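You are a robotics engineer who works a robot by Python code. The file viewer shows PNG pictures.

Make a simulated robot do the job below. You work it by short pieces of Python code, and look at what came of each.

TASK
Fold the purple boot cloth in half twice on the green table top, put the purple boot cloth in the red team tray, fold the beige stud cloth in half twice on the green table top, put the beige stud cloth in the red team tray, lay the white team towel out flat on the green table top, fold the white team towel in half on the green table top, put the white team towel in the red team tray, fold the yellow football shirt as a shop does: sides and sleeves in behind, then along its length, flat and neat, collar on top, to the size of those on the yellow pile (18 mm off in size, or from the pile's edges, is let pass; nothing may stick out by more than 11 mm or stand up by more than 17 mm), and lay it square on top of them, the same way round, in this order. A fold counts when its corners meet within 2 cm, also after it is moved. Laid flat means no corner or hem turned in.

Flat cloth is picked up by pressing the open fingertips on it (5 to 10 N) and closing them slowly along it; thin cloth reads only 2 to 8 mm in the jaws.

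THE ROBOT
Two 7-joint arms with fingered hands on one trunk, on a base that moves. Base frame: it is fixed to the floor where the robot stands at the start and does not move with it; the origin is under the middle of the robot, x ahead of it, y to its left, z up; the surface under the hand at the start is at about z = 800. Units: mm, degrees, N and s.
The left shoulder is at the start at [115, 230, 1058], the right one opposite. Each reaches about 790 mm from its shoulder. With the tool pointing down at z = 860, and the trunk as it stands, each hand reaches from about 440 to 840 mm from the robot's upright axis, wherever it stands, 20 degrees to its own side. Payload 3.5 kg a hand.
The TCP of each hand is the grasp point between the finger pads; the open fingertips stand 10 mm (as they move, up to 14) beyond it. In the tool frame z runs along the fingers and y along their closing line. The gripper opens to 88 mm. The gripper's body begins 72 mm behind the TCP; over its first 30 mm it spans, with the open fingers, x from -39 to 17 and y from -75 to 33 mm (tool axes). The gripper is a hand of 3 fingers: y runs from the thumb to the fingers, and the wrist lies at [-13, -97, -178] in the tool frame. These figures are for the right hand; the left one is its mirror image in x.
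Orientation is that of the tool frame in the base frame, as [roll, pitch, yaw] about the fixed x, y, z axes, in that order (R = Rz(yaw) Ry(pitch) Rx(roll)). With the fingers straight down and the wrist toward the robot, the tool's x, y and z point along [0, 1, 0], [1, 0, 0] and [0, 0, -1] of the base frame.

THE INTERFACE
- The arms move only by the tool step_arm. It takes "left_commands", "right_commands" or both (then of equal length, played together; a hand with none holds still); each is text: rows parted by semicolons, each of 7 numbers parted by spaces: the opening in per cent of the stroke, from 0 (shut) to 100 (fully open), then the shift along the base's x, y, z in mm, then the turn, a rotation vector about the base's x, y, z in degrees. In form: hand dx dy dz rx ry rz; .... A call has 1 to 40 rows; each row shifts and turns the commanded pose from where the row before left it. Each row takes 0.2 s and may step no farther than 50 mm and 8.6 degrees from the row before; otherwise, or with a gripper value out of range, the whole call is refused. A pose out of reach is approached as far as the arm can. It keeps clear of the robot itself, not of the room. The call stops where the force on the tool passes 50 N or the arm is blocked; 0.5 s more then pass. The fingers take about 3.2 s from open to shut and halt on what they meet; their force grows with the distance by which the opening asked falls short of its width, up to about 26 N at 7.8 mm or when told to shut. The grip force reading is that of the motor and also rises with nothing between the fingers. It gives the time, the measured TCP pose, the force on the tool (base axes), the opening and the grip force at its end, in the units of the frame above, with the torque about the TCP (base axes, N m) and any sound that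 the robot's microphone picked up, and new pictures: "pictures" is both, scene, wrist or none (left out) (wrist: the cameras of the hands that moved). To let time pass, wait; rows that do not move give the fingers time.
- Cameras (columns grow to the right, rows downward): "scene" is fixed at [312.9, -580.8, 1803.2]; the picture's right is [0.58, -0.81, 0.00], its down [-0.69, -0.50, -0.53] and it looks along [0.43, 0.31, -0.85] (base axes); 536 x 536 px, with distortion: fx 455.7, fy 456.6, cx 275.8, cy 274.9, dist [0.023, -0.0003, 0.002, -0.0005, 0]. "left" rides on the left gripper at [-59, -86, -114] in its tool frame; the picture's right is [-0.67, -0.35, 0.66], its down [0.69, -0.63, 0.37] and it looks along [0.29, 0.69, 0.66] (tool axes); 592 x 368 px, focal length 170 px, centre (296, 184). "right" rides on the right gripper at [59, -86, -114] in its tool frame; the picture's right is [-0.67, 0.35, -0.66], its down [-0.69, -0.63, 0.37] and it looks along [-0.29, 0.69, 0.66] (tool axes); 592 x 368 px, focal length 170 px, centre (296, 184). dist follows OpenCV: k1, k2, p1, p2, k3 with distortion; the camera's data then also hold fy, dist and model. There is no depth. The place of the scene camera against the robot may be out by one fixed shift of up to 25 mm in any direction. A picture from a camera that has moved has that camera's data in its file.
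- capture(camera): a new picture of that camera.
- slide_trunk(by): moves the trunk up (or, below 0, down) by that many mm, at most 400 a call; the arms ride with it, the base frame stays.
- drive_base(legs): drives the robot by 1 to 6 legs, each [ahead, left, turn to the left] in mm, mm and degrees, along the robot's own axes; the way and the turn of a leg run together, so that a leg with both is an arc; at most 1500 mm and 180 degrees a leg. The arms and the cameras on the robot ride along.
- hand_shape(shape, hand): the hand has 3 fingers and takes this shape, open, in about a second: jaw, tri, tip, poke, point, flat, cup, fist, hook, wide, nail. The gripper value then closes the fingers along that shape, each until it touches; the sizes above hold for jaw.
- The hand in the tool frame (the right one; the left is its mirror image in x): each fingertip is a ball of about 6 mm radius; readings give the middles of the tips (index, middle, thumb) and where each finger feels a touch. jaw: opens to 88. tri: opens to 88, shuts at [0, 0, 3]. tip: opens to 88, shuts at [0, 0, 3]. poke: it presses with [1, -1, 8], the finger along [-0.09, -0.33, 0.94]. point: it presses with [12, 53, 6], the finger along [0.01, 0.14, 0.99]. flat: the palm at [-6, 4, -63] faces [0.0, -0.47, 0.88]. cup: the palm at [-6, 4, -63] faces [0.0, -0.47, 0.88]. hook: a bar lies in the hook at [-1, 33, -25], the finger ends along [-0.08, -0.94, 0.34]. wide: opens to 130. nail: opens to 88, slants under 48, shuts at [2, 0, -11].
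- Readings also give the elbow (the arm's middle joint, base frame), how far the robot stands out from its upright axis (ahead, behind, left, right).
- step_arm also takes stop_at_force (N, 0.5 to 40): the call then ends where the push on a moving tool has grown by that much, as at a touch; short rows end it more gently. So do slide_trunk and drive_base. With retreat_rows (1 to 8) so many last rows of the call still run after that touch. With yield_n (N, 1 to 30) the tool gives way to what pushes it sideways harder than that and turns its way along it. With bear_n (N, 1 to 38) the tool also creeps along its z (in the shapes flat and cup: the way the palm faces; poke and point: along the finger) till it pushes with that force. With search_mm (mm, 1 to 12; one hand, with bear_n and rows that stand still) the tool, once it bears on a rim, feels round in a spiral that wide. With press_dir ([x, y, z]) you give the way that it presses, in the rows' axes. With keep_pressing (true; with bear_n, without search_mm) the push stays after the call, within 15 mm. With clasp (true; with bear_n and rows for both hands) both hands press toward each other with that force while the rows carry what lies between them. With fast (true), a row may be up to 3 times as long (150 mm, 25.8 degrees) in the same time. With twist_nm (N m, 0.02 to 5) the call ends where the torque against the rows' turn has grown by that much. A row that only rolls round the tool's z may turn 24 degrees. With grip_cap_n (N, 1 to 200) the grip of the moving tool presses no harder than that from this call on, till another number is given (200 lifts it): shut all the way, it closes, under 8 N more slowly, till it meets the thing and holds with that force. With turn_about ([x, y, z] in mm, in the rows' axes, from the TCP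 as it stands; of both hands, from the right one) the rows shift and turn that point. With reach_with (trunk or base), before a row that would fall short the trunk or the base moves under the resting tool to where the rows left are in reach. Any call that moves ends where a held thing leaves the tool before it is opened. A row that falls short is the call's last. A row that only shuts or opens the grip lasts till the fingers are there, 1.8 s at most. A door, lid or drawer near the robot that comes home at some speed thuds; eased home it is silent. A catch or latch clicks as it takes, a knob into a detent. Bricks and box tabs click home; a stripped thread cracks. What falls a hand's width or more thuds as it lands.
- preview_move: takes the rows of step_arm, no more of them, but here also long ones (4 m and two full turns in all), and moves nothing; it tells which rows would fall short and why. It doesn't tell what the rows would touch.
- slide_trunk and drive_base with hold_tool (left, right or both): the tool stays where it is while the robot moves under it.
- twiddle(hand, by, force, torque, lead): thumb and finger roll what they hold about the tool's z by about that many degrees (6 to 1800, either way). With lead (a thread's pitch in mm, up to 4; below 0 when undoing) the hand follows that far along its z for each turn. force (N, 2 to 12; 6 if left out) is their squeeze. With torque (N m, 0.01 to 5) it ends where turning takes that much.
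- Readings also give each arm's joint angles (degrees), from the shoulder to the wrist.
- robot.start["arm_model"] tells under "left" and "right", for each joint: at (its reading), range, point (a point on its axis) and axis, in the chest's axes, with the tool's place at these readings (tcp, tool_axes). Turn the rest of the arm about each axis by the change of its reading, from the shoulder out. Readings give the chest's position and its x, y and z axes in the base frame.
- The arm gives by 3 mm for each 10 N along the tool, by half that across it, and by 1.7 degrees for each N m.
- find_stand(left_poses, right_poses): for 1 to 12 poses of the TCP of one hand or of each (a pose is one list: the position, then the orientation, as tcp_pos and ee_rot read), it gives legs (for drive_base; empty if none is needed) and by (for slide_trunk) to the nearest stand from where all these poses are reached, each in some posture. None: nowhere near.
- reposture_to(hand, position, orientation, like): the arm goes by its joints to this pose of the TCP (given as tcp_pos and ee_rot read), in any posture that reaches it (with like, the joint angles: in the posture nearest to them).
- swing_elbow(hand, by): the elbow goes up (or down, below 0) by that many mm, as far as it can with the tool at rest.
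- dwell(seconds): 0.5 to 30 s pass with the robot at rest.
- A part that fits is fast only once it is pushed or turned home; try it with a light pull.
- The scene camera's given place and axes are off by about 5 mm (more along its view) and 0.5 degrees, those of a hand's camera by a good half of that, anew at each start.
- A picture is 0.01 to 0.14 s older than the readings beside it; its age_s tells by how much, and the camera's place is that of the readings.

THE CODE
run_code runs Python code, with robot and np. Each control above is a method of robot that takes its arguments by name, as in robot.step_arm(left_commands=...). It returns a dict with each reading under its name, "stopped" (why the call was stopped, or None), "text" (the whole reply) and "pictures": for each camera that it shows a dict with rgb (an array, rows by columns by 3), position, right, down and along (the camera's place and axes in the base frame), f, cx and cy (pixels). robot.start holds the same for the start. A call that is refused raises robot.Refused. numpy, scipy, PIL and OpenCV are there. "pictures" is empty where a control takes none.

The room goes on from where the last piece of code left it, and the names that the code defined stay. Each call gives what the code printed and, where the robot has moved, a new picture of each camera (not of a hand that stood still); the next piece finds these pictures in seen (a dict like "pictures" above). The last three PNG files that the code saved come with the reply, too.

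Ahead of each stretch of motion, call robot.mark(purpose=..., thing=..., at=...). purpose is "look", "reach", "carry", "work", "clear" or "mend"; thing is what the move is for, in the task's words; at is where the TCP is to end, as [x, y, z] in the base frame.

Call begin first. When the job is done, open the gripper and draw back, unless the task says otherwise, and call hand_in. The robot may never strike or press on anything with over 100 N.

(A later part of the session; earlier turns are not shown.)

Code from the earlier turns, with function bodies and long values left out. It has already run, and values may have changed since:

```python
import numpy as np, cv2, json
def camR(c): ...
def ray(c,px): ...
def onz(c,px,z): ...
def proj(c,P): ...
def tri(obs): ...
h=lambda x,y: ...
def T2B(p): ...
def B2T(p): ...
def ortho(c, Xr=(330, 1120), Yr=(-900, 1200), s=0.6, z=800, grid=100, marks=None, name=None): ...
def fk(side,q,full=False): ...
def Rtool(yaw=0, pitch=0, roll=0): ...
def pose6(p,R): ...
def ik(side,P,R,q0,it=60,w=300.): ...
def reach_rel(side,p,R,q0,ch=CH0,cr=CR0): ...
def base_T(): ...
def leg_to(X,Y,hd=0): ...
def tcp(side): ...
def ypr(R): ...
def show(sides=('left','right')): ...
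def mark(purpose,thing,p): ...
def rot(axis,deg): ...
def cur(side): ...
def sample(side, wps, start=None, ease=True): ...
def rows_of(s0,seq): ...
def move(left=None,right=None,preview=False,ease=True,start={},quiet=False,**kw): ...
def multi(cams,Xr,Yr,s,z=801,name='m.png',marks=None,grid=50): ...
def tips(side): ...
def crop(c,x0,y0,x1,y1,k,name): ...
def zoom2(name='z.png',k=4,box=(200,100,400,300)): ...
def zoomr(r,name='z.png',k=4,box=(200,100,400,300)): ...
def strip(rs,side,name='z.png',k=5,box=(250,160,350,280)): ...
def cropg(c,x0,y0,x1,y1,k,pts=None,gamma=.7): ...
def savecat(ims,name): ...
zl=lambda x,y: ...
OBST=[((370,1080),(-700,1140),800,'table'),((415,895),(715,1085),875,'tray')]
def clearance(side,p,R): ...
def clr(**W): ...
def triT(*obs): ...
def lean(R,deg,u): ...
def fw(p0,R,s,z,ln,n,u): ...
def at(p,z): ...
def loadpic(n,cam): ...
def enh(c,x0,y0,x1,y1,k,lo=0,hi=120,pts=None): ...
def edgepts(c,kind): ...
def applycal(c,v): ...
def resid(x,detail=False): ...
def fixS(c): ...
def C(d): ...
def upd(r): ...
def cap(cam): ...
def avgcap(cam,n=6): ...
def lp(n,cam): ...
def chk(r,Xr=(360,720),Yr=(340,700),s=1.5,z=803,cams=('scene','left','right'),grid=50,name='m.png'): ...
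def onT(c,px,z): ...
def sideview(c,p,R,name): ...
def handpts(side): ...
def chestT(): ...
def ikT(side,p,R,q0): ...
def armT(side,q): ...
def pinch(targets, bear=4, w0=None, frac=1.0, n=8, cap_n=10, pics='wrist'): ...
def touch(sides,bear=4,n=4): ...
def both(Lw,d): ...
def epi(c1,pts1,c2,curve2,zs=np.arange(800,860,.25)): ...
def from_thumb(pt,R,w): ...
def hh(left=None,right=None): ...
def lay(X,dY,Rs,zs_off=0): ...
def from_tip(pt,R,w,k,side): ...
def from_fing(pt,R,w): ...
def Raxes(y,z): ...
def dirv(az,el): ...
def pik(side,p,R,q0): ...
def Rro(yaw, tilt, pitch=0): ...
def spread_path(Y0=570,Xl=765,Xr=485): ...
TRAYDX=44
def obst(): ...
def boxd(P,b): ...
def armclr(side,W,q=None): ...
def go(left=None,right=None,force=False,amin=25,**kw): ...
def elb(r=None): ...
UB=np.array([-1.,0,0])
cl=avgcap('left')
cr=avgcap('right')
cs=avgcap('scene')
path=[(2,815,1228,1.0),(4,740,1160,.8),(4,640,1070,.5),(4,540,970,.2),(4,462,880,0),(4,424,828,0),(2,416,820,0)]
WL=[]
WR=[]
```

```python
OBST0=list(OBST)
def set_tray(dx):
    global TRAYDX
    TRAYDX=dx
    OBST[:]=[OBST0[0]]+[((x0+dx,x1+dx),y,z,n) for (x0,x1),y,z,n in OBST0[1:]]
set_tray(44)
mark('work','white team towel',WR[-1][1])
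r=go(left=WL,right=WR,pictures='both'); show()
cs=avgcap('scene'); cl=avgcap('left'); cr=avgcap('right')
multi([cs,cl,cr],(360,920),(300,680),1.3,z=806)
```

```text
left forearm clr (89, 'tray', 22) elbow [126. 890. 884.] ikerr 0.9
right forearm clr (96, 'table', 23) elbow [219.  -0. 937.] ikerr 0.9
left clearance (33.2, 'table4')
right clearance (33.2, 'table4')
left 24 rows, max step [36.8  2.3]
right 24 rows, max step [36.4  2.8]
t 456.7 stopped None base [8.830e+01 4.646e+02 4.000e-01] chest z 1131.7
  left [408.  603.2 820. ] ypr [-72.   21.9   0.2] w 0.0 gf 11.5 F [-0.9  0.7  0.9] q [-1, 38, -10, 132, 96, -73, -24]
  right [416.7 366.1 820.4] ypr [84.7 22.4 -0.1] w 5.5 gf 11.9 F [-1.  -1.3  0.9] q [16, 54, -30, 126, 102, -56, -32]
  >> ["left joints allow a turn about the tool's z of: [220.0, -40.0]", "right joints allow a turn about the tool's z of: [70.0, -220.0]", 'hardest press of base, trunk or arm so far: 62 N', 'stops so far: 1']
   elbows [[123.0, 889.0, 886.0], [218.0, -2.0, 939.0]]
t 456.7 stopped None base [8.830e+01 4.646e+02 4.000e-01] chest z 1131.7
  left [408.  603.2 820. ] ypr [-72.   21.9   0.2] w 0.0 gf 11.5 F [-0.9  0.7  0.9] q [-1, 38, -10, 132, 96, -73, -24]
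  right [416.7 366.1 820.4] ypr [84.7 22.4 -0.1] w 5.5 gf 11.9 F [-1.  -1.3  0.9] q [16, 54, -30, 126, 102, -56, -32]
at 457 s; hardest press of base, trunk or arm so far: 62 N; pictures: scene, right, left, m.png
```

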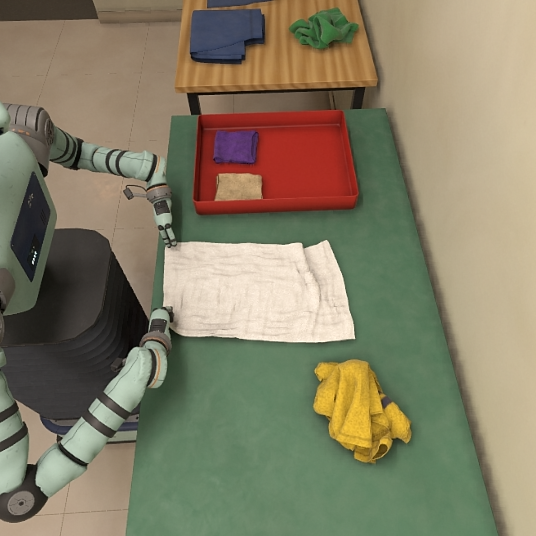

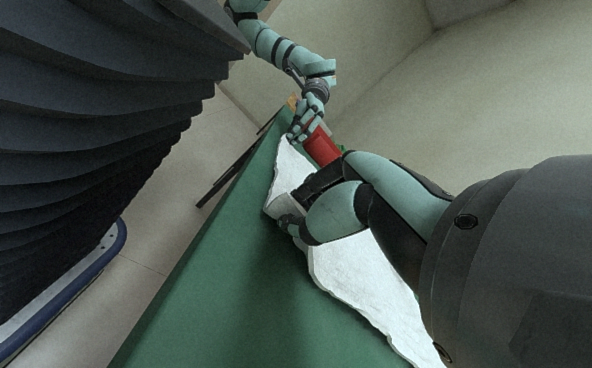

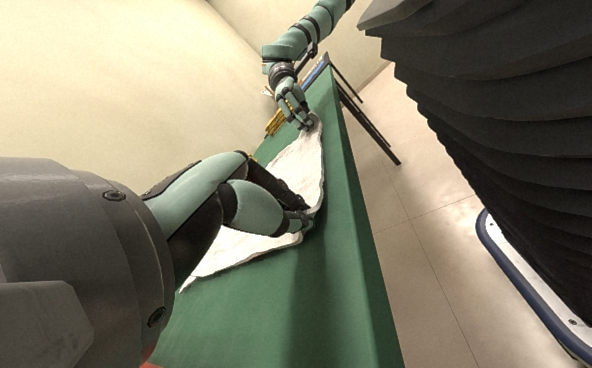

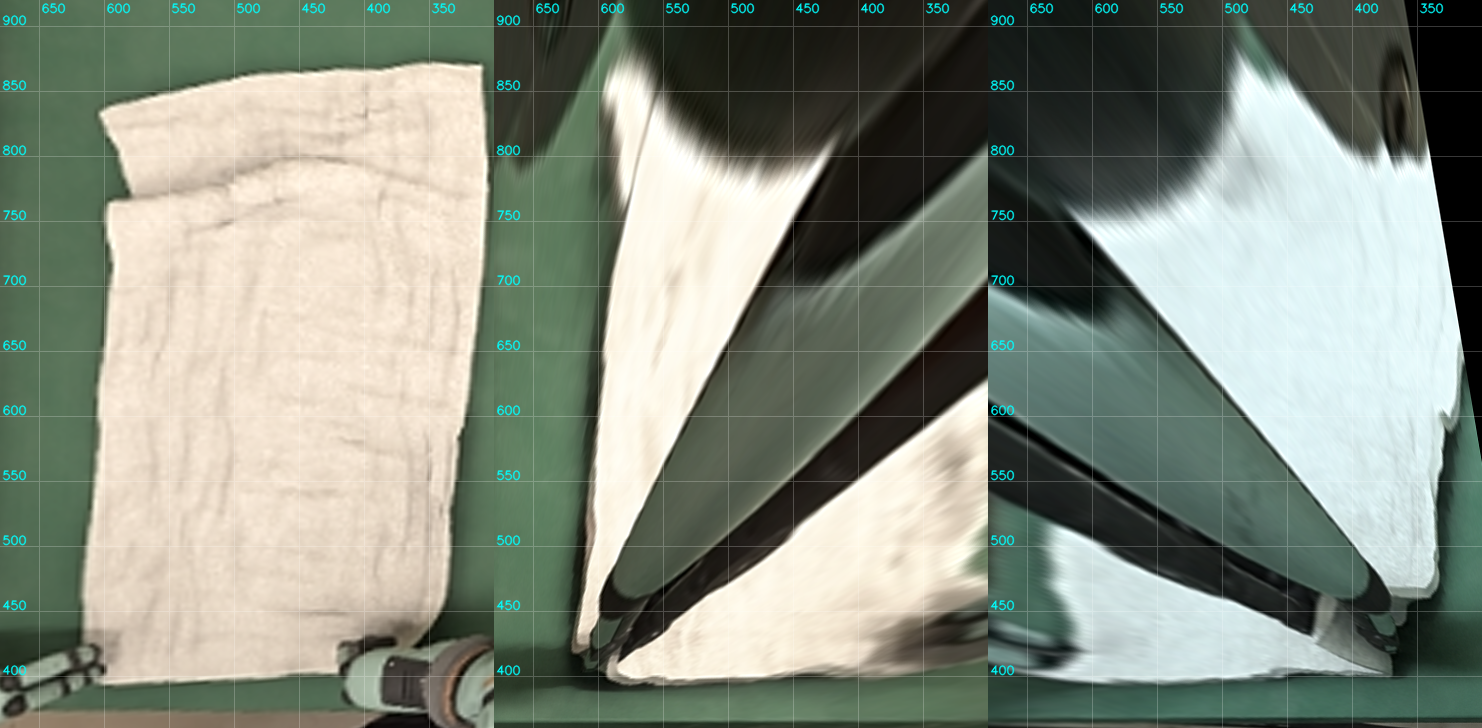

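```python
pl,Rl=tcp('left'); pr,Rr_=tcp('right')
ul=-dirv(-72,0); ur=-dirv(85,0)
WL=[(5,pl+8*ul+[0,0,2],Rl,(5,36)),(2,pl+16*ul+[0,0,8],Rl,38),(3,pl+20*ul+[15,0,70],Rl,38)]
WR=[(5,pr+10*ur+[0,0,4],Rr_,(10,48)),(2,pr+20*ur+[0,0,10],Rr_,50),(3,pr+24*ur+[15,0,70],Rr_,50)]
mark('clear','white team towel',WR[-1][1])
r=go(left=WL,right=WR,pictures='both'); show()
cs=avgcap('scene'); cl=avgcap('left'); cr=avgcap('right')
multi([cs,cl,cr],(360,920),(300,680),1.3,z=806)
```

```text
left forearm clr (90, 'tray', 0) elbow [158. 926. 918.] ikerr 0.8
right forearm clr (97, 'table', 0) elbow [235. -27. 985.] ikerr 0.7
left clearance (33.4, 'table4')
right clearance (33.5, 'table4')
left 10 rows, max step [29.5  0. ]
right 10 rows, max step [28.7  0. ]
t 459.8 stopped None base [8.830e+01 4.646e+02 4.000e-01] chest z 1130.8
  left [416.  621.8 890.2] ypr [-72.1  21.8   0.2] w 37.8 gf 0.0 F [-0.7  0.9 -0.2] q [4, 48, -3, 138, 105, -74, -12]
  right [428.7 341.7 890.3] ypr [84.7 22.3 -0.1] w 48.0 gf 0.1 F [-0.3  0.1  0.6] q [21, 63, -24, 131, 114, -58, -26]
  >> ["left joints allow a turn about the tool's z of: [200.0, -20.0]", "right joints allow a turn about the tool's z of: [40.0, -210.0]", 'hardest press of base, trunk or arm so far: 62 N', 'stops so far: 1']
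   elbows [[157.0, 928.0, 921.0], [235.0, -30.0, 988.0]]
t 459.8 stopped None base [8.830e+01 4.646e+02 4.000e-01] chest z 1130.8
  left [416.  621.8 890.2] ypr [-72.1  21.8   0.2] w 37.8 gf 0.0 F [-0.7  0.9 -0.2] q [4, 48, -3, 138, 105, -74, -12]
  right [428.7 341.7 890.3] ypr [84.7 22.3 -0.1] w 48.0 gf 0.1 F [-0.3  0.1  0.6] q [21, 63, -24, 131, 114, -58, -26]
at 460 s; hardest press of base, trunk or arm so far: 62 N; pictures: scene, right, left, m.png
```

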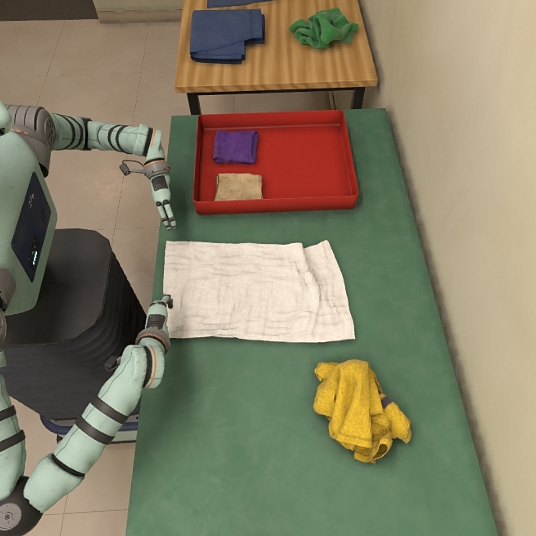

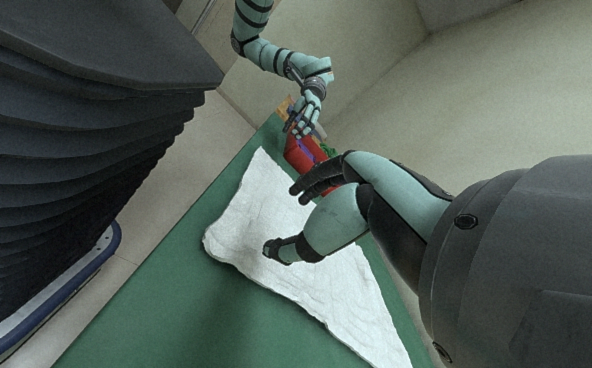

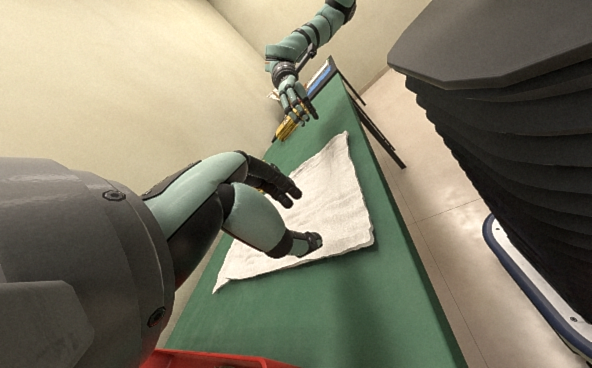

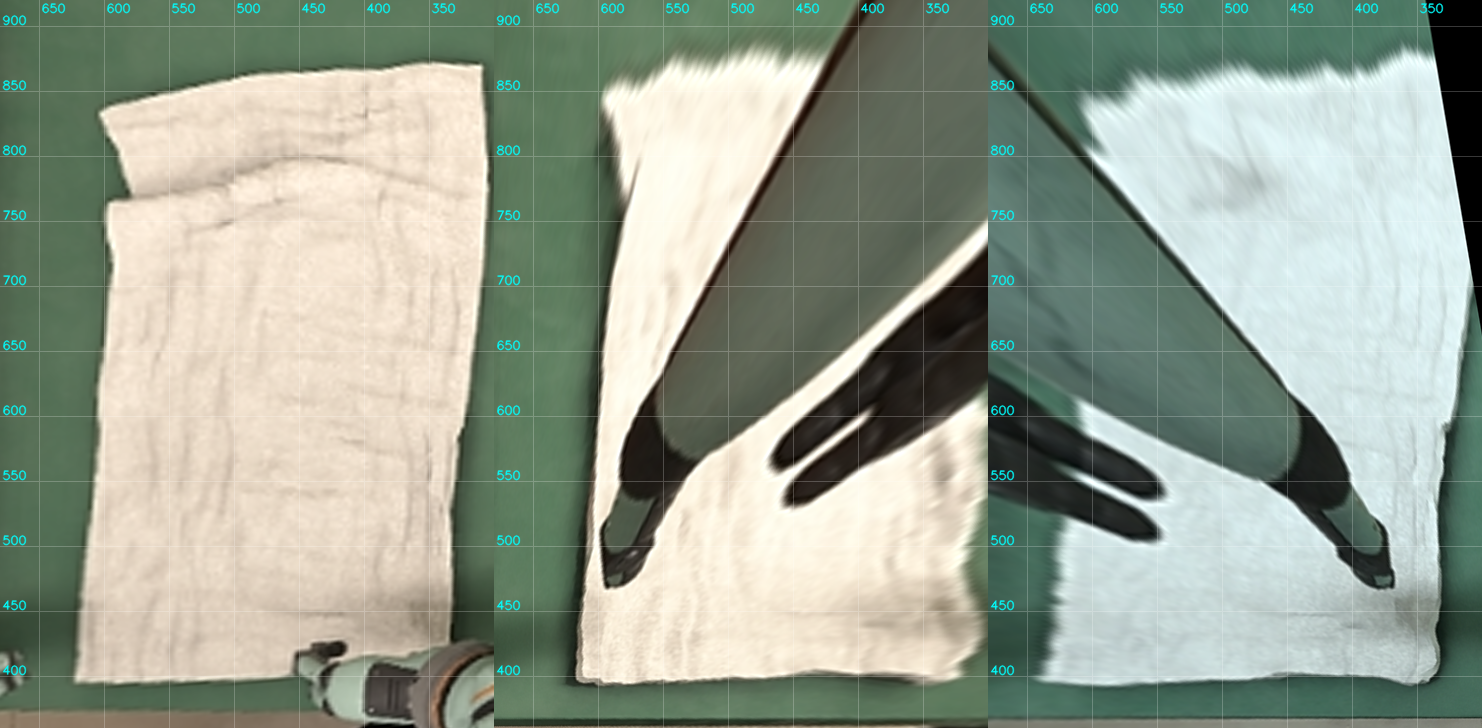

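```python
savecat([cropg(cr,185,195,265,285,7,gamma=1.3),cropg(cl,310,115,390,265,5,gamma=1.6),cropg(cs,285,230,365,350,6,gamma=1.8)],'a.png')
print('D',triT((cs,(328,240.5)),(cl,(213,293))))
print('B',triT((cr,(203,241)),(cl,(346,131))))
print('C',triT((cs,(164.5,241.5)),(cl,(374,243))))
```

```text
D ([837.1, 597.8, 807.1], [[-0.1, 0.3], [-0.4, 0.3]])
B ([395.8, 339.1, 809.4], [[-0.5, -0.1], [-0.2, 0.1]])
C ([393.3, 617.9, 808.5], [[0.4, -0.2], [0.8, -0.7]])
at 460 s; hardest press of base, trunk or arm so far: 62 N; pictures: a.png
```

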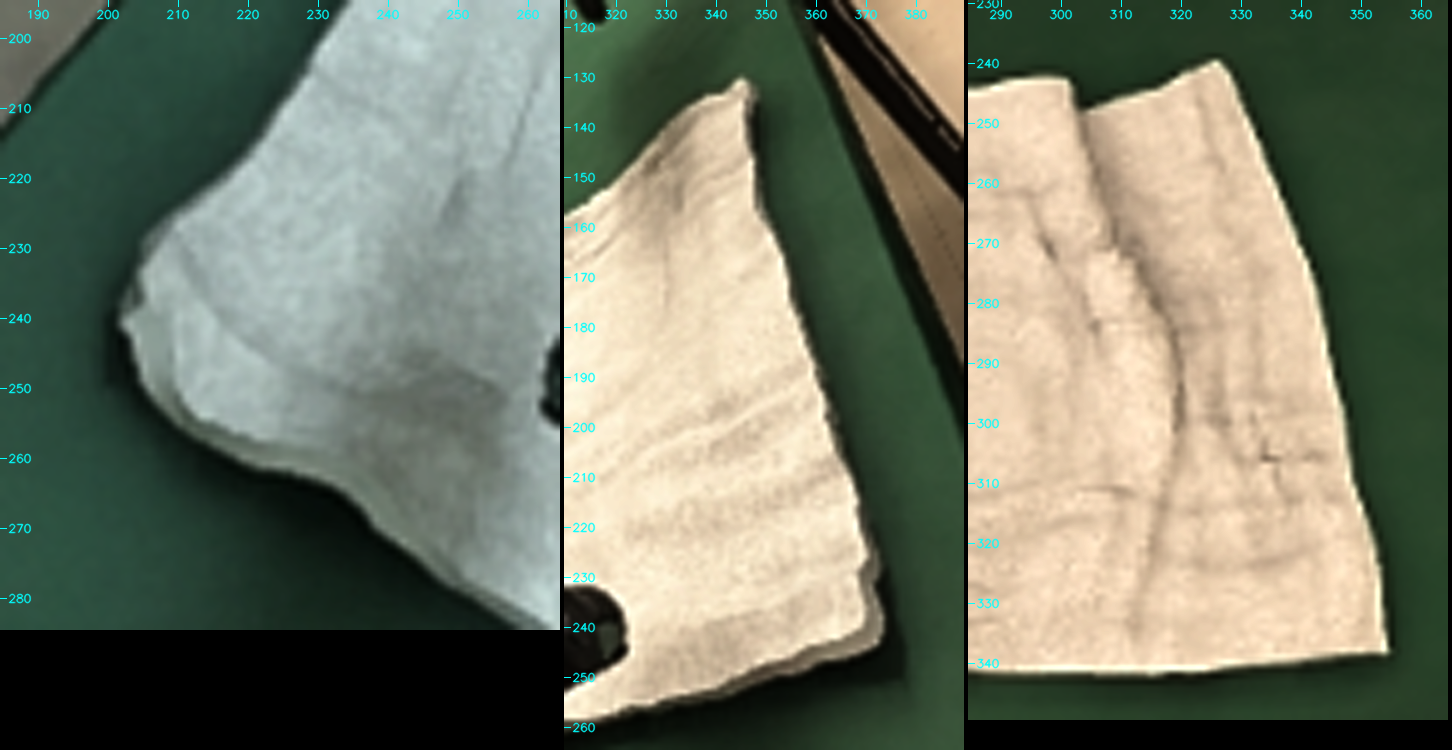

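```python
Rs=Rtool(-14,30); Rp=Rtool(60,8)
s0=from_thumb(np.array([806,566,811.5]),Rs,4); s1=from_thumb(np.array([848,562,811.5]),Rs,4)
pp=np.array([545,505,813.])
WL=[(6,np.array([560,600,925.]),Rtool(-45,25),15),(7,s0+[-15,0,50],Rs,4),(3,s0+[0,0,3],Rs,4)]
WR=[(6,np.array([480,420,900.]),Rtool(72,15),20),(7,pp+[0,0,30],Rp,4),(3,pp+[0,0,3],Rp,4)]
print(s0,s1)
for s,W in (('left',WL+[(4,s1,Rs,4)]),('right',WR)): print(armclr(s,W))
print(hh(WL,WR)); clr(left=WL,right=WR)
p=move(left=WL+[(4,s1,Rs,4)],right=WR+[(4,pp,Rp,4)],preview=True)
```

```text
[811.36399197 564.6626066  817.92487113] [853.36399197 560.6626066  817.92487113]
((25, 'tray', 15), array([414., 690., 970.]), array([ 63.,   9., -15.,  37.,  19., -22.,  17.]), 1.0)
((83, 'table', 15), array([371., 139., 933.]), array([ 49.,  29., -50., 105.,  62., -69.,  28.]), 0.9)
hand-hand (52.6, 10)
52.6
left clearance (27.8, 'table4')
right clearance (34.5, 'table5')
left 20 rows, max step [43.6  4.5]
right 20 rows, max step [21.9  2.4]
every row is in reach
left fingertips at the last pose, as now bent (base frame): [[976.0, -342.0, 828.0], [989.0, -336.0, 828.0], [963.0, -300.0, 804.0]]
right fingertips at the last pose, as now bent (base frame): [[764.0, -103.0, 813.0], [767.0, -117.0, 813.0], [705.0, -117.0, 807.0]]
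at 460 s; hardest press of base, trunk or arm so far: 62 N; pictures: scene
```

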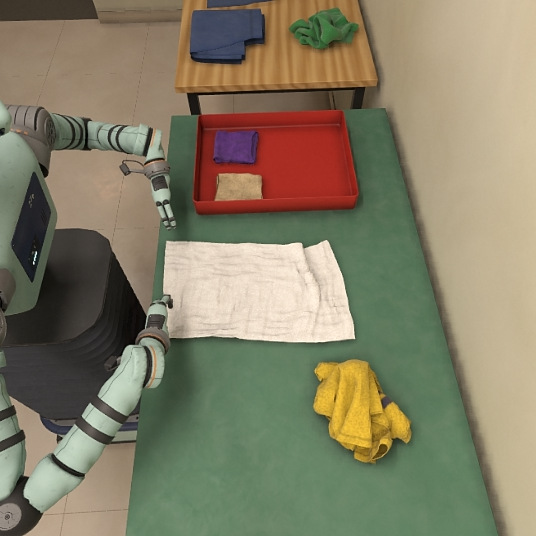

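```python
for yw,pt in ((-6,27),(-2,27),(2,27),(-2,24)):
    Rs=Rtool(yw,pt)
    s0=from_thumb(np.array([806,564,811.5]),Rs,4); s1=from_thumb(np.array([846,560,811.5]),Rs,4)
    WL=[(6,np.array([560,600,930.]),Rtool(-42,22),15),(7,s0+[-15,0,50],Rs,4),(3,s0+[0,0,3],Rs,4)]
    print(yw,pt,armclr('left',WL),armclr('left',WL+[(4,s1,Rs,4)]))
```

```text
-6 27 ((35, 'tray', 15), array([382., 704., 927.]), array([ 53.,   9., -17.,  60.,   5., -44.,  43.]), 0.4) ((35, 'tray', 15), array([417., 680., 975.]), array([ 64.,   8., -18.,  37.,   3., -31.,  43.]), 0.9)
-2 27 ((39, 'tray', 15), array([382., 698., 927.]), array([ 53.,   8., -18.,  59.,  -0., -47.,  50.]), 0.5) ((39, 'tray', 15), array([417., 673., 976.]), array([ 65.,   7., -19.,  37.,  -4., -34.,  52.]), 1.0)
2 27 ((44, 'tray', 15), array([383., 691., 929.]), array([ 54.,   7., -18.,  58.,  -5., -50.,  58.]), 0.5) ((44, 'tray', 15), array([418., 666., 979.]), array([ 66.,   5., -19.,  35., -10., -37.,  61.]), 1.0)
-2 24 ((45, 'tray', 15), array([390., 700., 936.]), array([ 55.,   9., -20.,  58.,   5., -50.,  51.]), 0.4) ((44, 'tray', 15), array([423., 672., 987.]), array([ 67.,   7., -21.,  34.,   2., -36.,  51.]), 1.0)
at 460 s; hardest press of base, trunk or arm so far: 62 N; pictures: none, as the robot has not moved
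```

```python
Rs=Rtool(-2,24)
s0=from_thumb(np.array([806,564,811.5]),Rs,4); s1=from_thumb(np.array([846,560,811.5]),Rs,4)
WL=[(6,np.array([560,600,930.]),Rtool(-42,22),15),(8,s0+[-15,0,50],Rs,4),(3,s0+[0,0,3],Rs,4)]
WR=[(6,np.array([480,420,900.]),Rtool(72,15),20),(8,pp+[0,0,30],Rp,4),(3,pp+[0,0,3],Rp,4)]
print(hh(WL,WR))
mark('reach','white team towel',s0)
r=go(left=WL,right=WR,quiet=True)
touch(['right'],bear=6); show()
cl=avgcap('left'); cs=avgcap('scene')
print(tips('left'))
savecat([cropg(cl,180,120,420,330,4,gamma=1.6),cropg(cs,260,200,380,350,6,gamma=1.5)],'a.png')
```

```text
hand-hand (46.2, 10)
46.2
left forearm clr (45, 'tray', 16) elbow [390. 700. 936.] ikerr 0.4
right forearm clr (83, 'table', 16) elbow [371. 139. 933.] ikerr 0.9
left clearance (32.0, 'table4')
right clearance (34.5, 'table5')
  >> ["left joints allow a turn about the tool's z of: [40.0, -60.0]", "right joints allow a turn about the tool's z of: [80.0, -130.0]", 'hardest press of base, trunk or arm so far: 62 N', 'stops so far: 1']
   elbows [[394.0, 715.0, 940.0], [371.0, 139.0, 931.0]]
right 4 rows, max step [0. 0.]
t 465.6 stopped None base [8.830e+01 4.646e+02 4.000e-01] chest z 1130.7
  right [545.5 505.4 813.1] ypr [60.   7.9 -0.1] w 5.9 gf 0.0 F [ 1.5 -0.2  3.1] q [49, 28, -50, 106, 61, -69, 29]
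  >> ["right joints allow a turn about the tool's z of: [80.0, -130.0]", 'hardest press of base, trunk or arm so far: 62 N', 'stops so far: 1']
t 465.6 stopped None base [8.830e+01 4.646e+02 4.000e-01] chest z 1130.7
  left [812.7 564.2 820.7] ypr [-1.6 24.2  0. ] w 5.1 gf 0.2 F [ 0.8 -0.1  2.5] q [56, 13, -26, 60, 8, -52, 57]
  right [545.5 505.4 813.1] ypr [60.   7.9 -0.1] w 5.9 gf 0.0 F [ 1.5 -0.2  3.1] q [49, 28, -50, 106, 61, -69, 29]
[[819.83788168 559.44846868 821.02475232]
 [821.38380627 572.51039658 820.34935862]
 [806.03737284 565.336097   815.73780722]]
at 466 s; hardest press of base, trunk or arm so far: 62 N; pictures: scene, right, left, a.png
```

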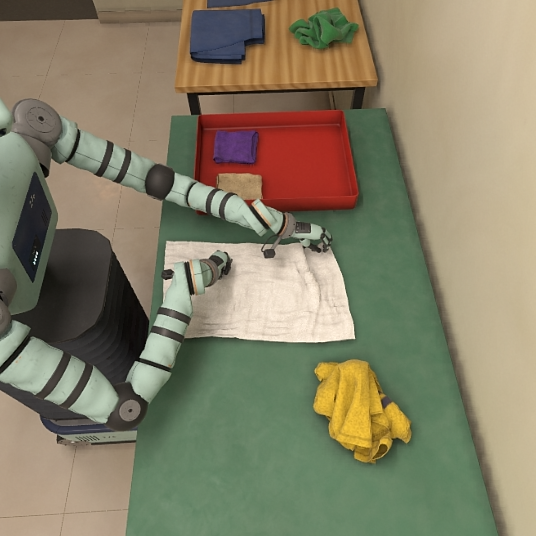

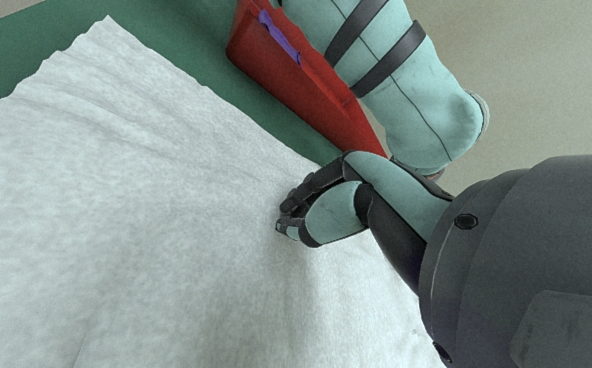

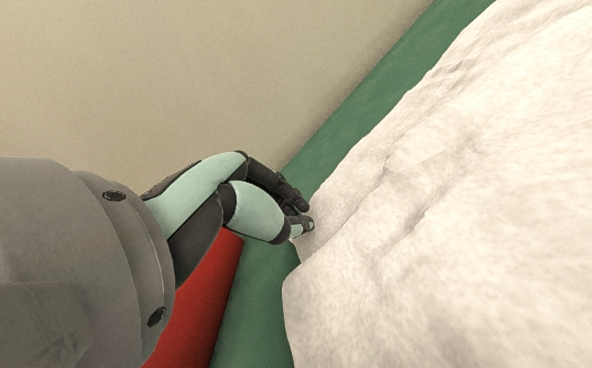

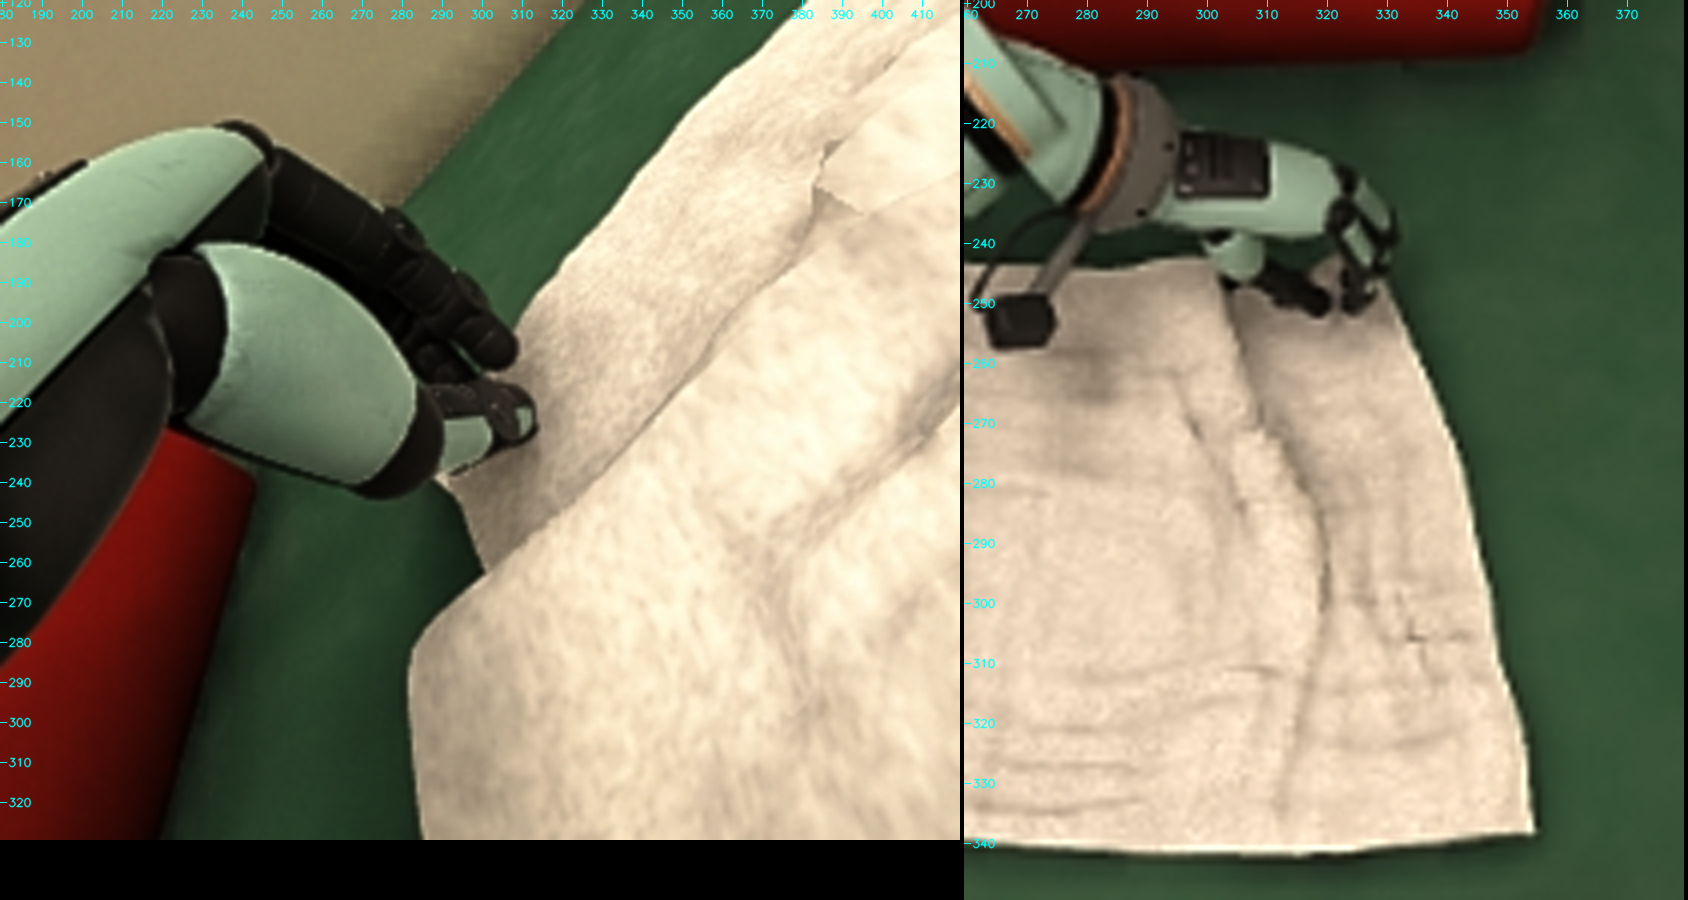

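```python
pl,Rl=tcp('left'); pr,Rr_=tcp('right')
a0=np.array([812.5,564,815.0]); a1=a0+[42,-4,0]
mark('work','white team towel',a1)
r=go(left=[(2,a0,Rs,4),(7,a1,Rs,4)],right=[(2,pr-[0,0,1.5],Rr_,4),(7,pr-[0,0,1.5],Rr_,4)],quiet=True,pictures='both'); show()
cl=avgcap('left'); cs=avgcap('scene')
savecat([cropg(cl,180,120,420,330,4,gamma=1.6),cropg(cs,260,200,380,350,6,gamma=1.5)],'a.png')
```

```text
left forearm clr (43, 'tray', 1) elbow [429. 676. 993.] ikerr 1.0
right forearm clr (80, 'table', 0) elbow [371. 140. 930.] ikerr 0.8
left clearance (26.7, 'table4')
right clearance (30.0, 'table5')
  >> ["left joints allow a turn about the tool's z of: [20.0, -20.0]", "right joints allow a turn about the tool's z of: [80.0, -150.0]", 'hardest press of base, trunk or arm so far: 62 N', 'stops so far: 1']
   elbows [[426.0, 679.0, 990.0], [371.0, 140.0, 930.0]]
t 467.9 stopped None base [8.830e+01 4.646e+02 4.000e-01] chest z 1130.8
  left [854.7 559.6 816.7] ypr [-2.1 24.1 -0.1] w 3.9 gf 0.0 F [-0.7  1.8  5.6] q [68, 10, -28, 35, 6, -37, 55]
  right [545.3 506.2 813. ] ypr [60.   8.  -0.1] w 3.9 gf 0.0 F [ 1.9 -0.1  6.8] q [49, 28, -50, 105, 61, -69, 29]
at 468 s; hardest press of base, trunk or arm so far: 62 N; pictures: scene, left, a.png
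```

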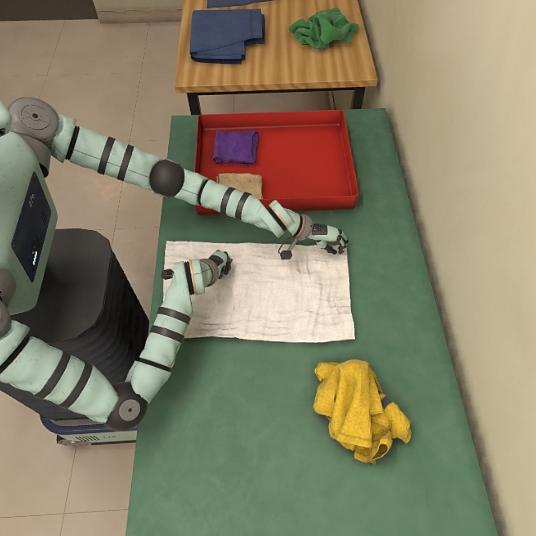

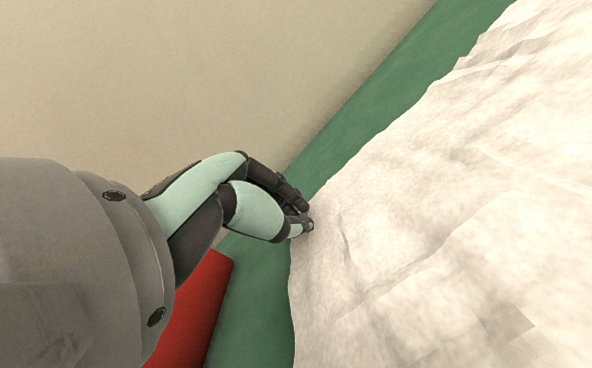

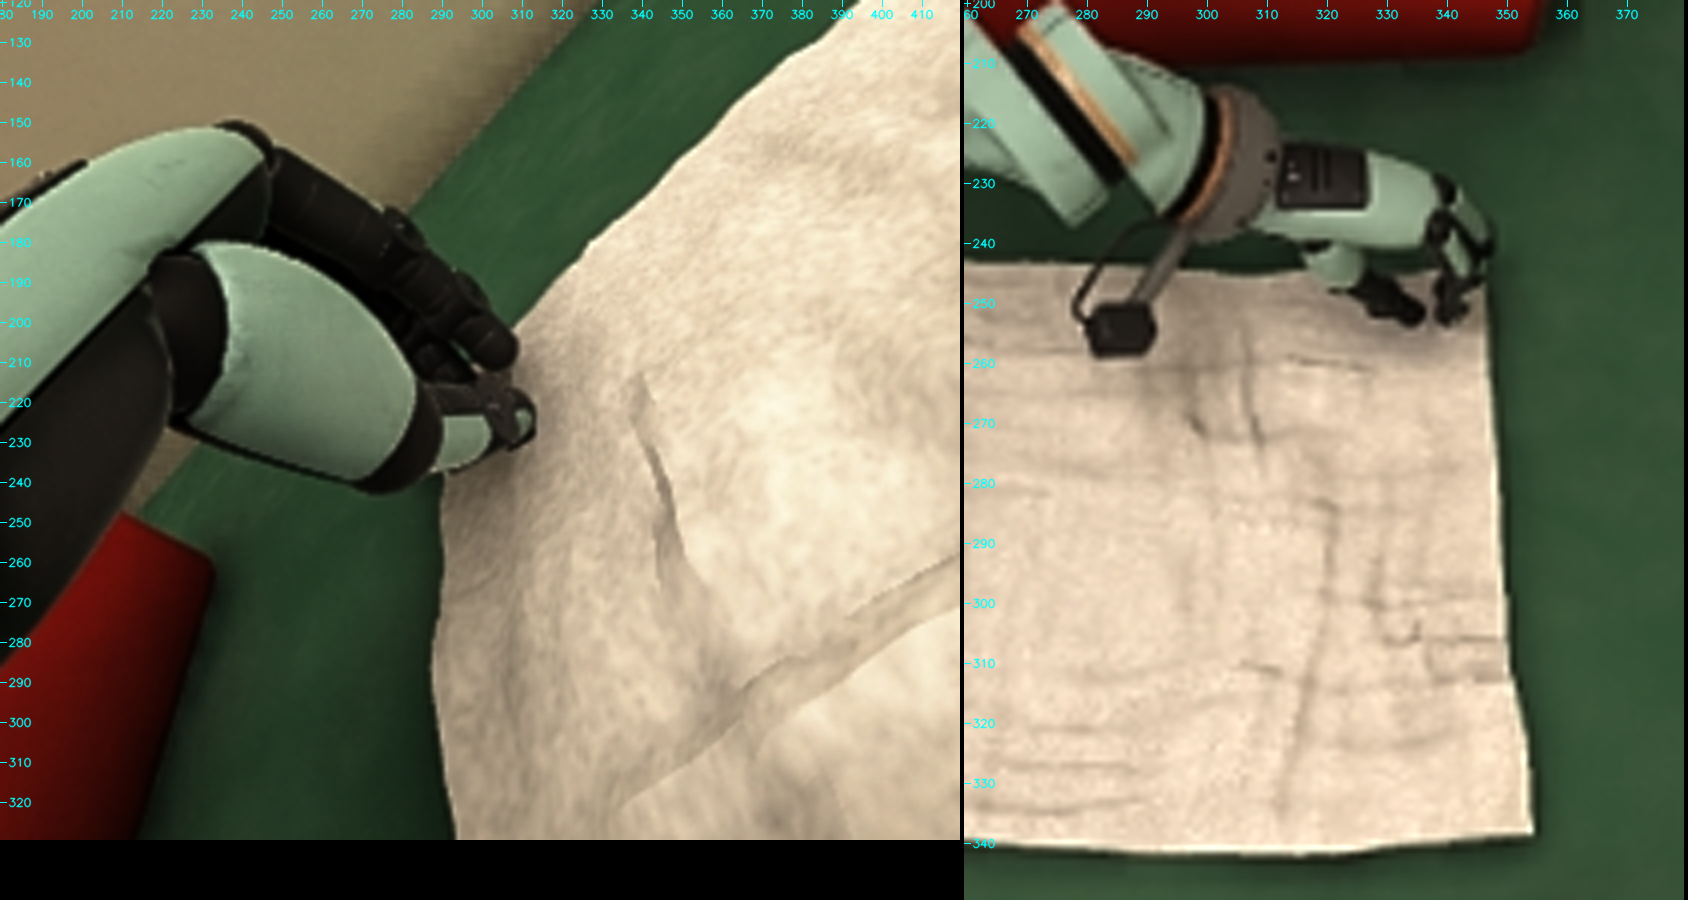

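```python
pl,Rl=tcp('left'); pr,Rr_=tcp('right')
WL=[(3,pl+[-6,0,45],Rs,4),(6,np.array([700,650,960.]),Rtool(-8,16),20),(8,np.array([500,860,945.]),Rtool(0,6),36)]
WR=[(3,pr+[0,0,40],Rr_,4),(6,np.array([500,420,900.]),Rtool(62,8),25),(8,np.array([440,345,900.]),Rtool(62,6),44)]
for s,W in (('left',WL),('right',WR)): print(armclr(s,W))
mark('mend','red team tray',WL[-1][1])
r=go(left=WL,right=WR,pictures='both'); show()
cs=avgcap('scene'); cl=avgcap('left'); cr=avgcap('right')
multi([cs,cr],(360,920),(280,680),1.3,z=806,name='a.png')
multi([cs,cl],(400,980),(660,1120),1.3,z=857)
```

```text
((71, 'table', 10), array([183., 920., 913.]), array([  10.,   43.,   27.,  132.,   87., -117.,   53.]), 0.7)
((84, 'table', 0), array([280., -14., 994.]), array([ 32.,  61., -29., 141.,  85., -76.,  30.]), 1.0)
left forearm clr (71, 'table', 10) elbow [183. 920. 913.] ikerr 0.7
right forearm clr (84, 'table', 0) elbow [280. -14. 994.] ikerr 1.0
left clearance (36.6, 'table4')
right clearance (39.6, 'table5')
left 17 rows, max step [48.   1.7]
right 17 rows, max step [23.1  0.3]
t 471.8 stopped None base [8.830e+01 4.646e+02 4.000e-01] chest z 1130.8
  left [500.2 861.  943. ] ypr [-0.1  5.8 -0.1] w 33.9 gf 0.0 F [ 0.1 -0.6 -0.1] q [8, 46, 27, 132, 87, -113, 53]
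  right [440.7 345.3 897.7] ypr [62.   6.1 -0.1] w 42.5 gf 0.0 F [-0.2  1.4  0.9] q [35, 64, -33, 142, 82, -72, 31]
  >> ["left joints allow a turn about the tool's z of: [120.0, -50.0]", "right joints allow a turn about the tool's z of: [0.0, -260.0]", 'hardest press of base, trunk or arm so far: 62 N', 'stops so far: 1']
   elbows [[173.0, 931.0, 925.0], [284.0, -22.0, 1010.0]]
t 471.8 stopped None base [8.830e+01 4.646e+02 4.000e-01] chest z 1130.8
  left [500.2 861.  943. ] ypr [-0.1  5.8 -0.1] w 33.9 gf 0.0 F [ 0.1 -0.6 -0.1] q [8, 46, 27, 132, 87, -113, 53]
  right [440.7 345.3 897.7] ypr [62.   6.1 -0.1] w 42.5 gf 0.0 F [-0.2  1.4  0.9] q [35, 64, -33, 142, 82, -72, 31]
at 472 s; hardest press of base, trunk or arm so far: 62 N; pictures: scene, right, left, a.png, m.png
```

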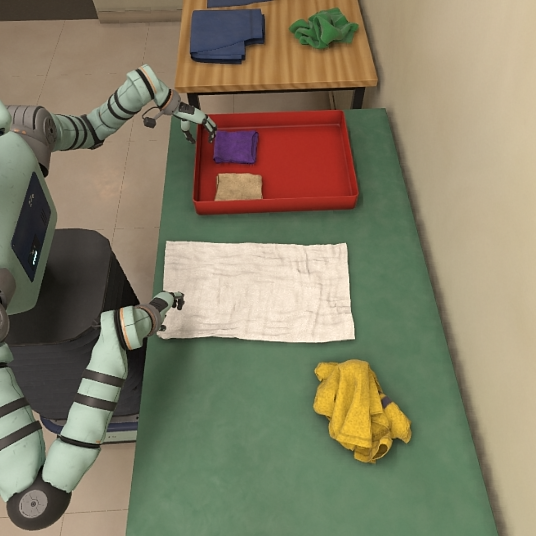

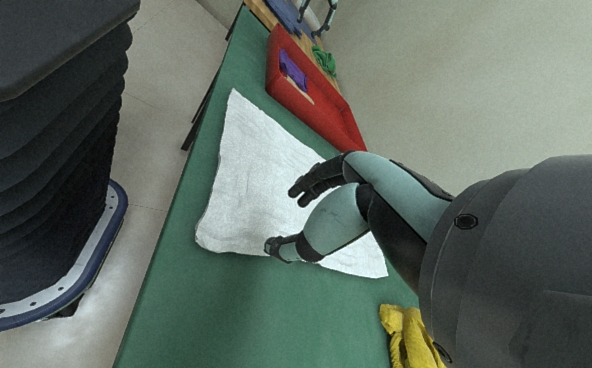

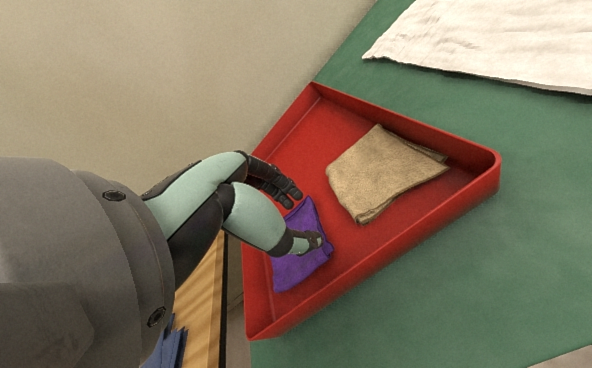

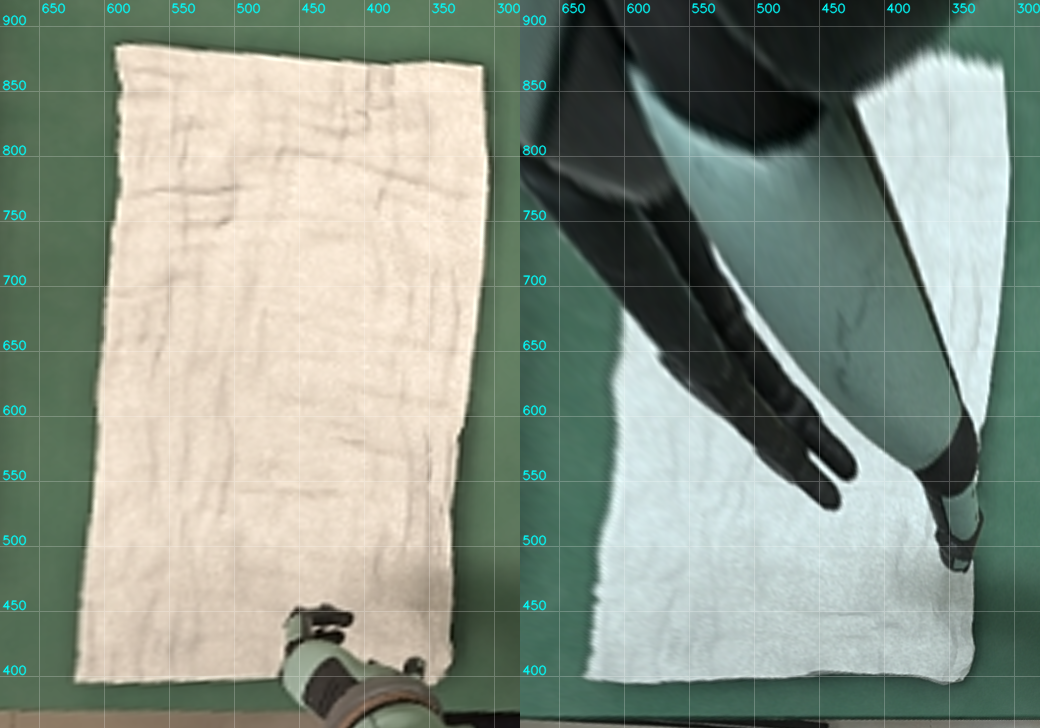

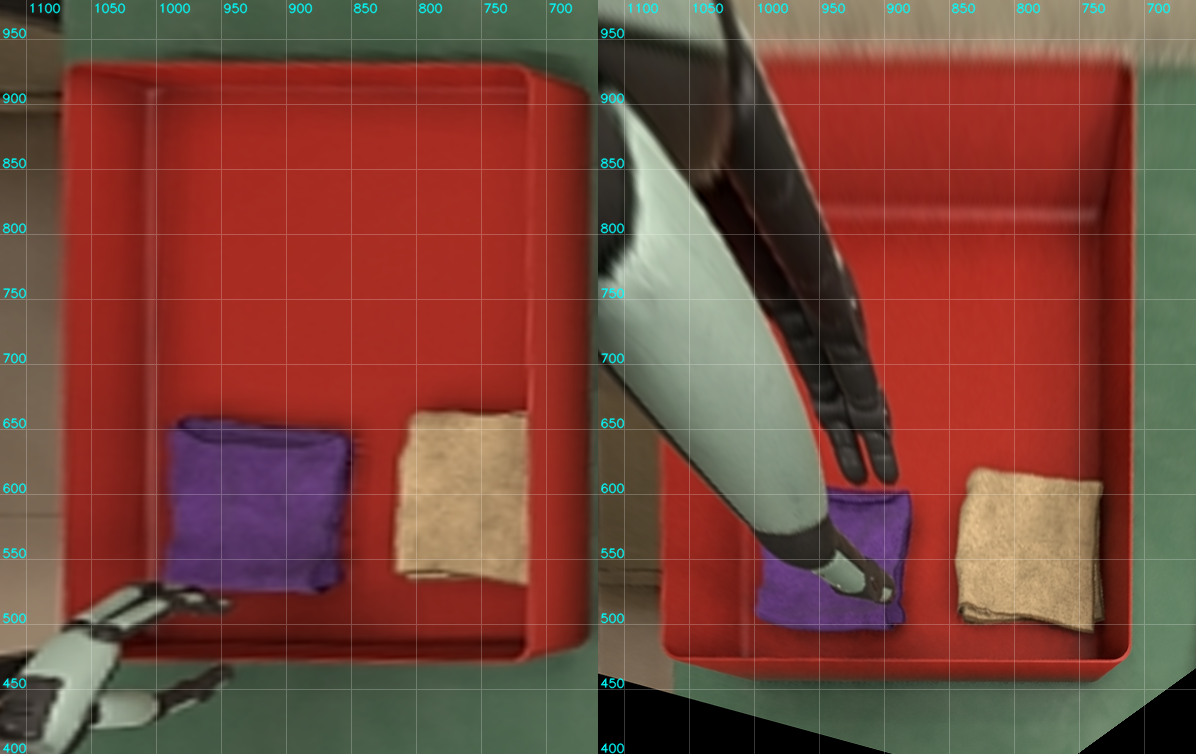

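```python
print(onT(cs,(178.5,200),857),onT(cs,(193.5,199.5),857),onT(cs,(344,192.5),857),onT(cs,(357.5,194),857))
Rh=Rtool(-28,6)
h0=from_tip(np.array([486,892,843.]),Rh,34,'index','left'); h1=h0+[-45.5,0,0]
WL=[(4,h0+[0,0,40],Rh,34),(3,h0,Rh,34),(9,h1,Rh,34),(1,h1+[5,0,4],Rh,34),(3,h1+[6,0,55],Rh,34)]
print(h0,armclr('left',WL))
p=move(left=WL,preview=True)
```

```text
[[432.8 720.5 857. ]] [[473.9 720.3 857. ]] [[891.4 724.6 857. ]] [[928.1 717.2 857. ]]
[467.40718863 907.54882342 843.82550337] ((135, 'table', 6), array([ 97., 917., 911.]), array([  -6.,   40.,   42.,  123.,  110., -108.,    7.]), 0.7)
left 20 rows, max step [27.6  7. ]
every row is in reach
left fingertips at the last pose, as now bent (base frame): [[975.0, 206.0, 898.0], [989.0, 208.0, 897.0], [971.0, 254.0, 893.0]]
at 472 s; hardest press of base, trunk or arm so far: 62 N; pictures: scene
```

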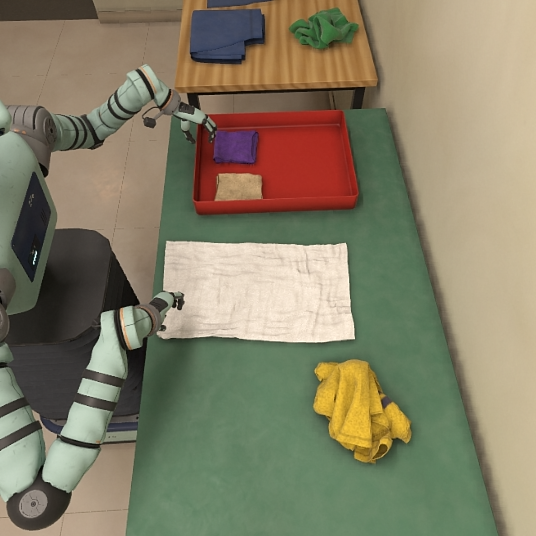

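```python
mark('mend','red team tray',h1)
r=go(left=WL[:2],quiet=True)
r=go(left=WL[2:],quiet=True,pictures='both'); show()
cs=avgcap('scene'); cl=avgcap('left')
multi([cs,cl],(400,980),(660,1120),1.3,z=857)
```

```text
left forearm clr (135, 'table', 6) elbow [131. 885. 880.] ikerr 0.7
left clearance (9.3, 'trayN5')
  >> ["left joints allow a turn about the tool's z of: [240.0, -230.0]", 'hardest press of base, trunk or arm so far: 62 N', 'stops so far: 1']
   elbows [[132.0, 879.0, 877.0], [284.0, -22.0, 1010.0]]
left forearm clr (135, 'table', 0) elbow [100. 914. 907.] ikerr 0.7
left clearance (4.4, 'trayN5')
  >> ["left joints allow a turn about the tool's z of: [240.0, -90.0]", 'hardest press of base, trunk or arm so far: 62 N', 'stops so far: 1']
   elbows [[98.0, 912.0, 909.0], [284.0, -22.0, 1010.0]]
t 476.7 stopped None base [8.830e+01 4.646e+02 4.000e-01] chest z 1131.2
  left [427.8 907.  899.4] ypr [-28.    6.    0.1] w 33.5 gf 0.0 F [-1.  -0.6  1. ] q [-6, 39, 43, 123, 111, -110, 7]
  right [440.4 345.5 897.7] ypr [62.   6.1 -0.1] w 42.5 gf 0.0 F [-0.2  0.4  1.3] q [35, 64, -33, 142, 82, -72, 31]
at 477 s; hardest press of base, trunk or arm so far: 62 N; pictures: scene, left, m.png
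```

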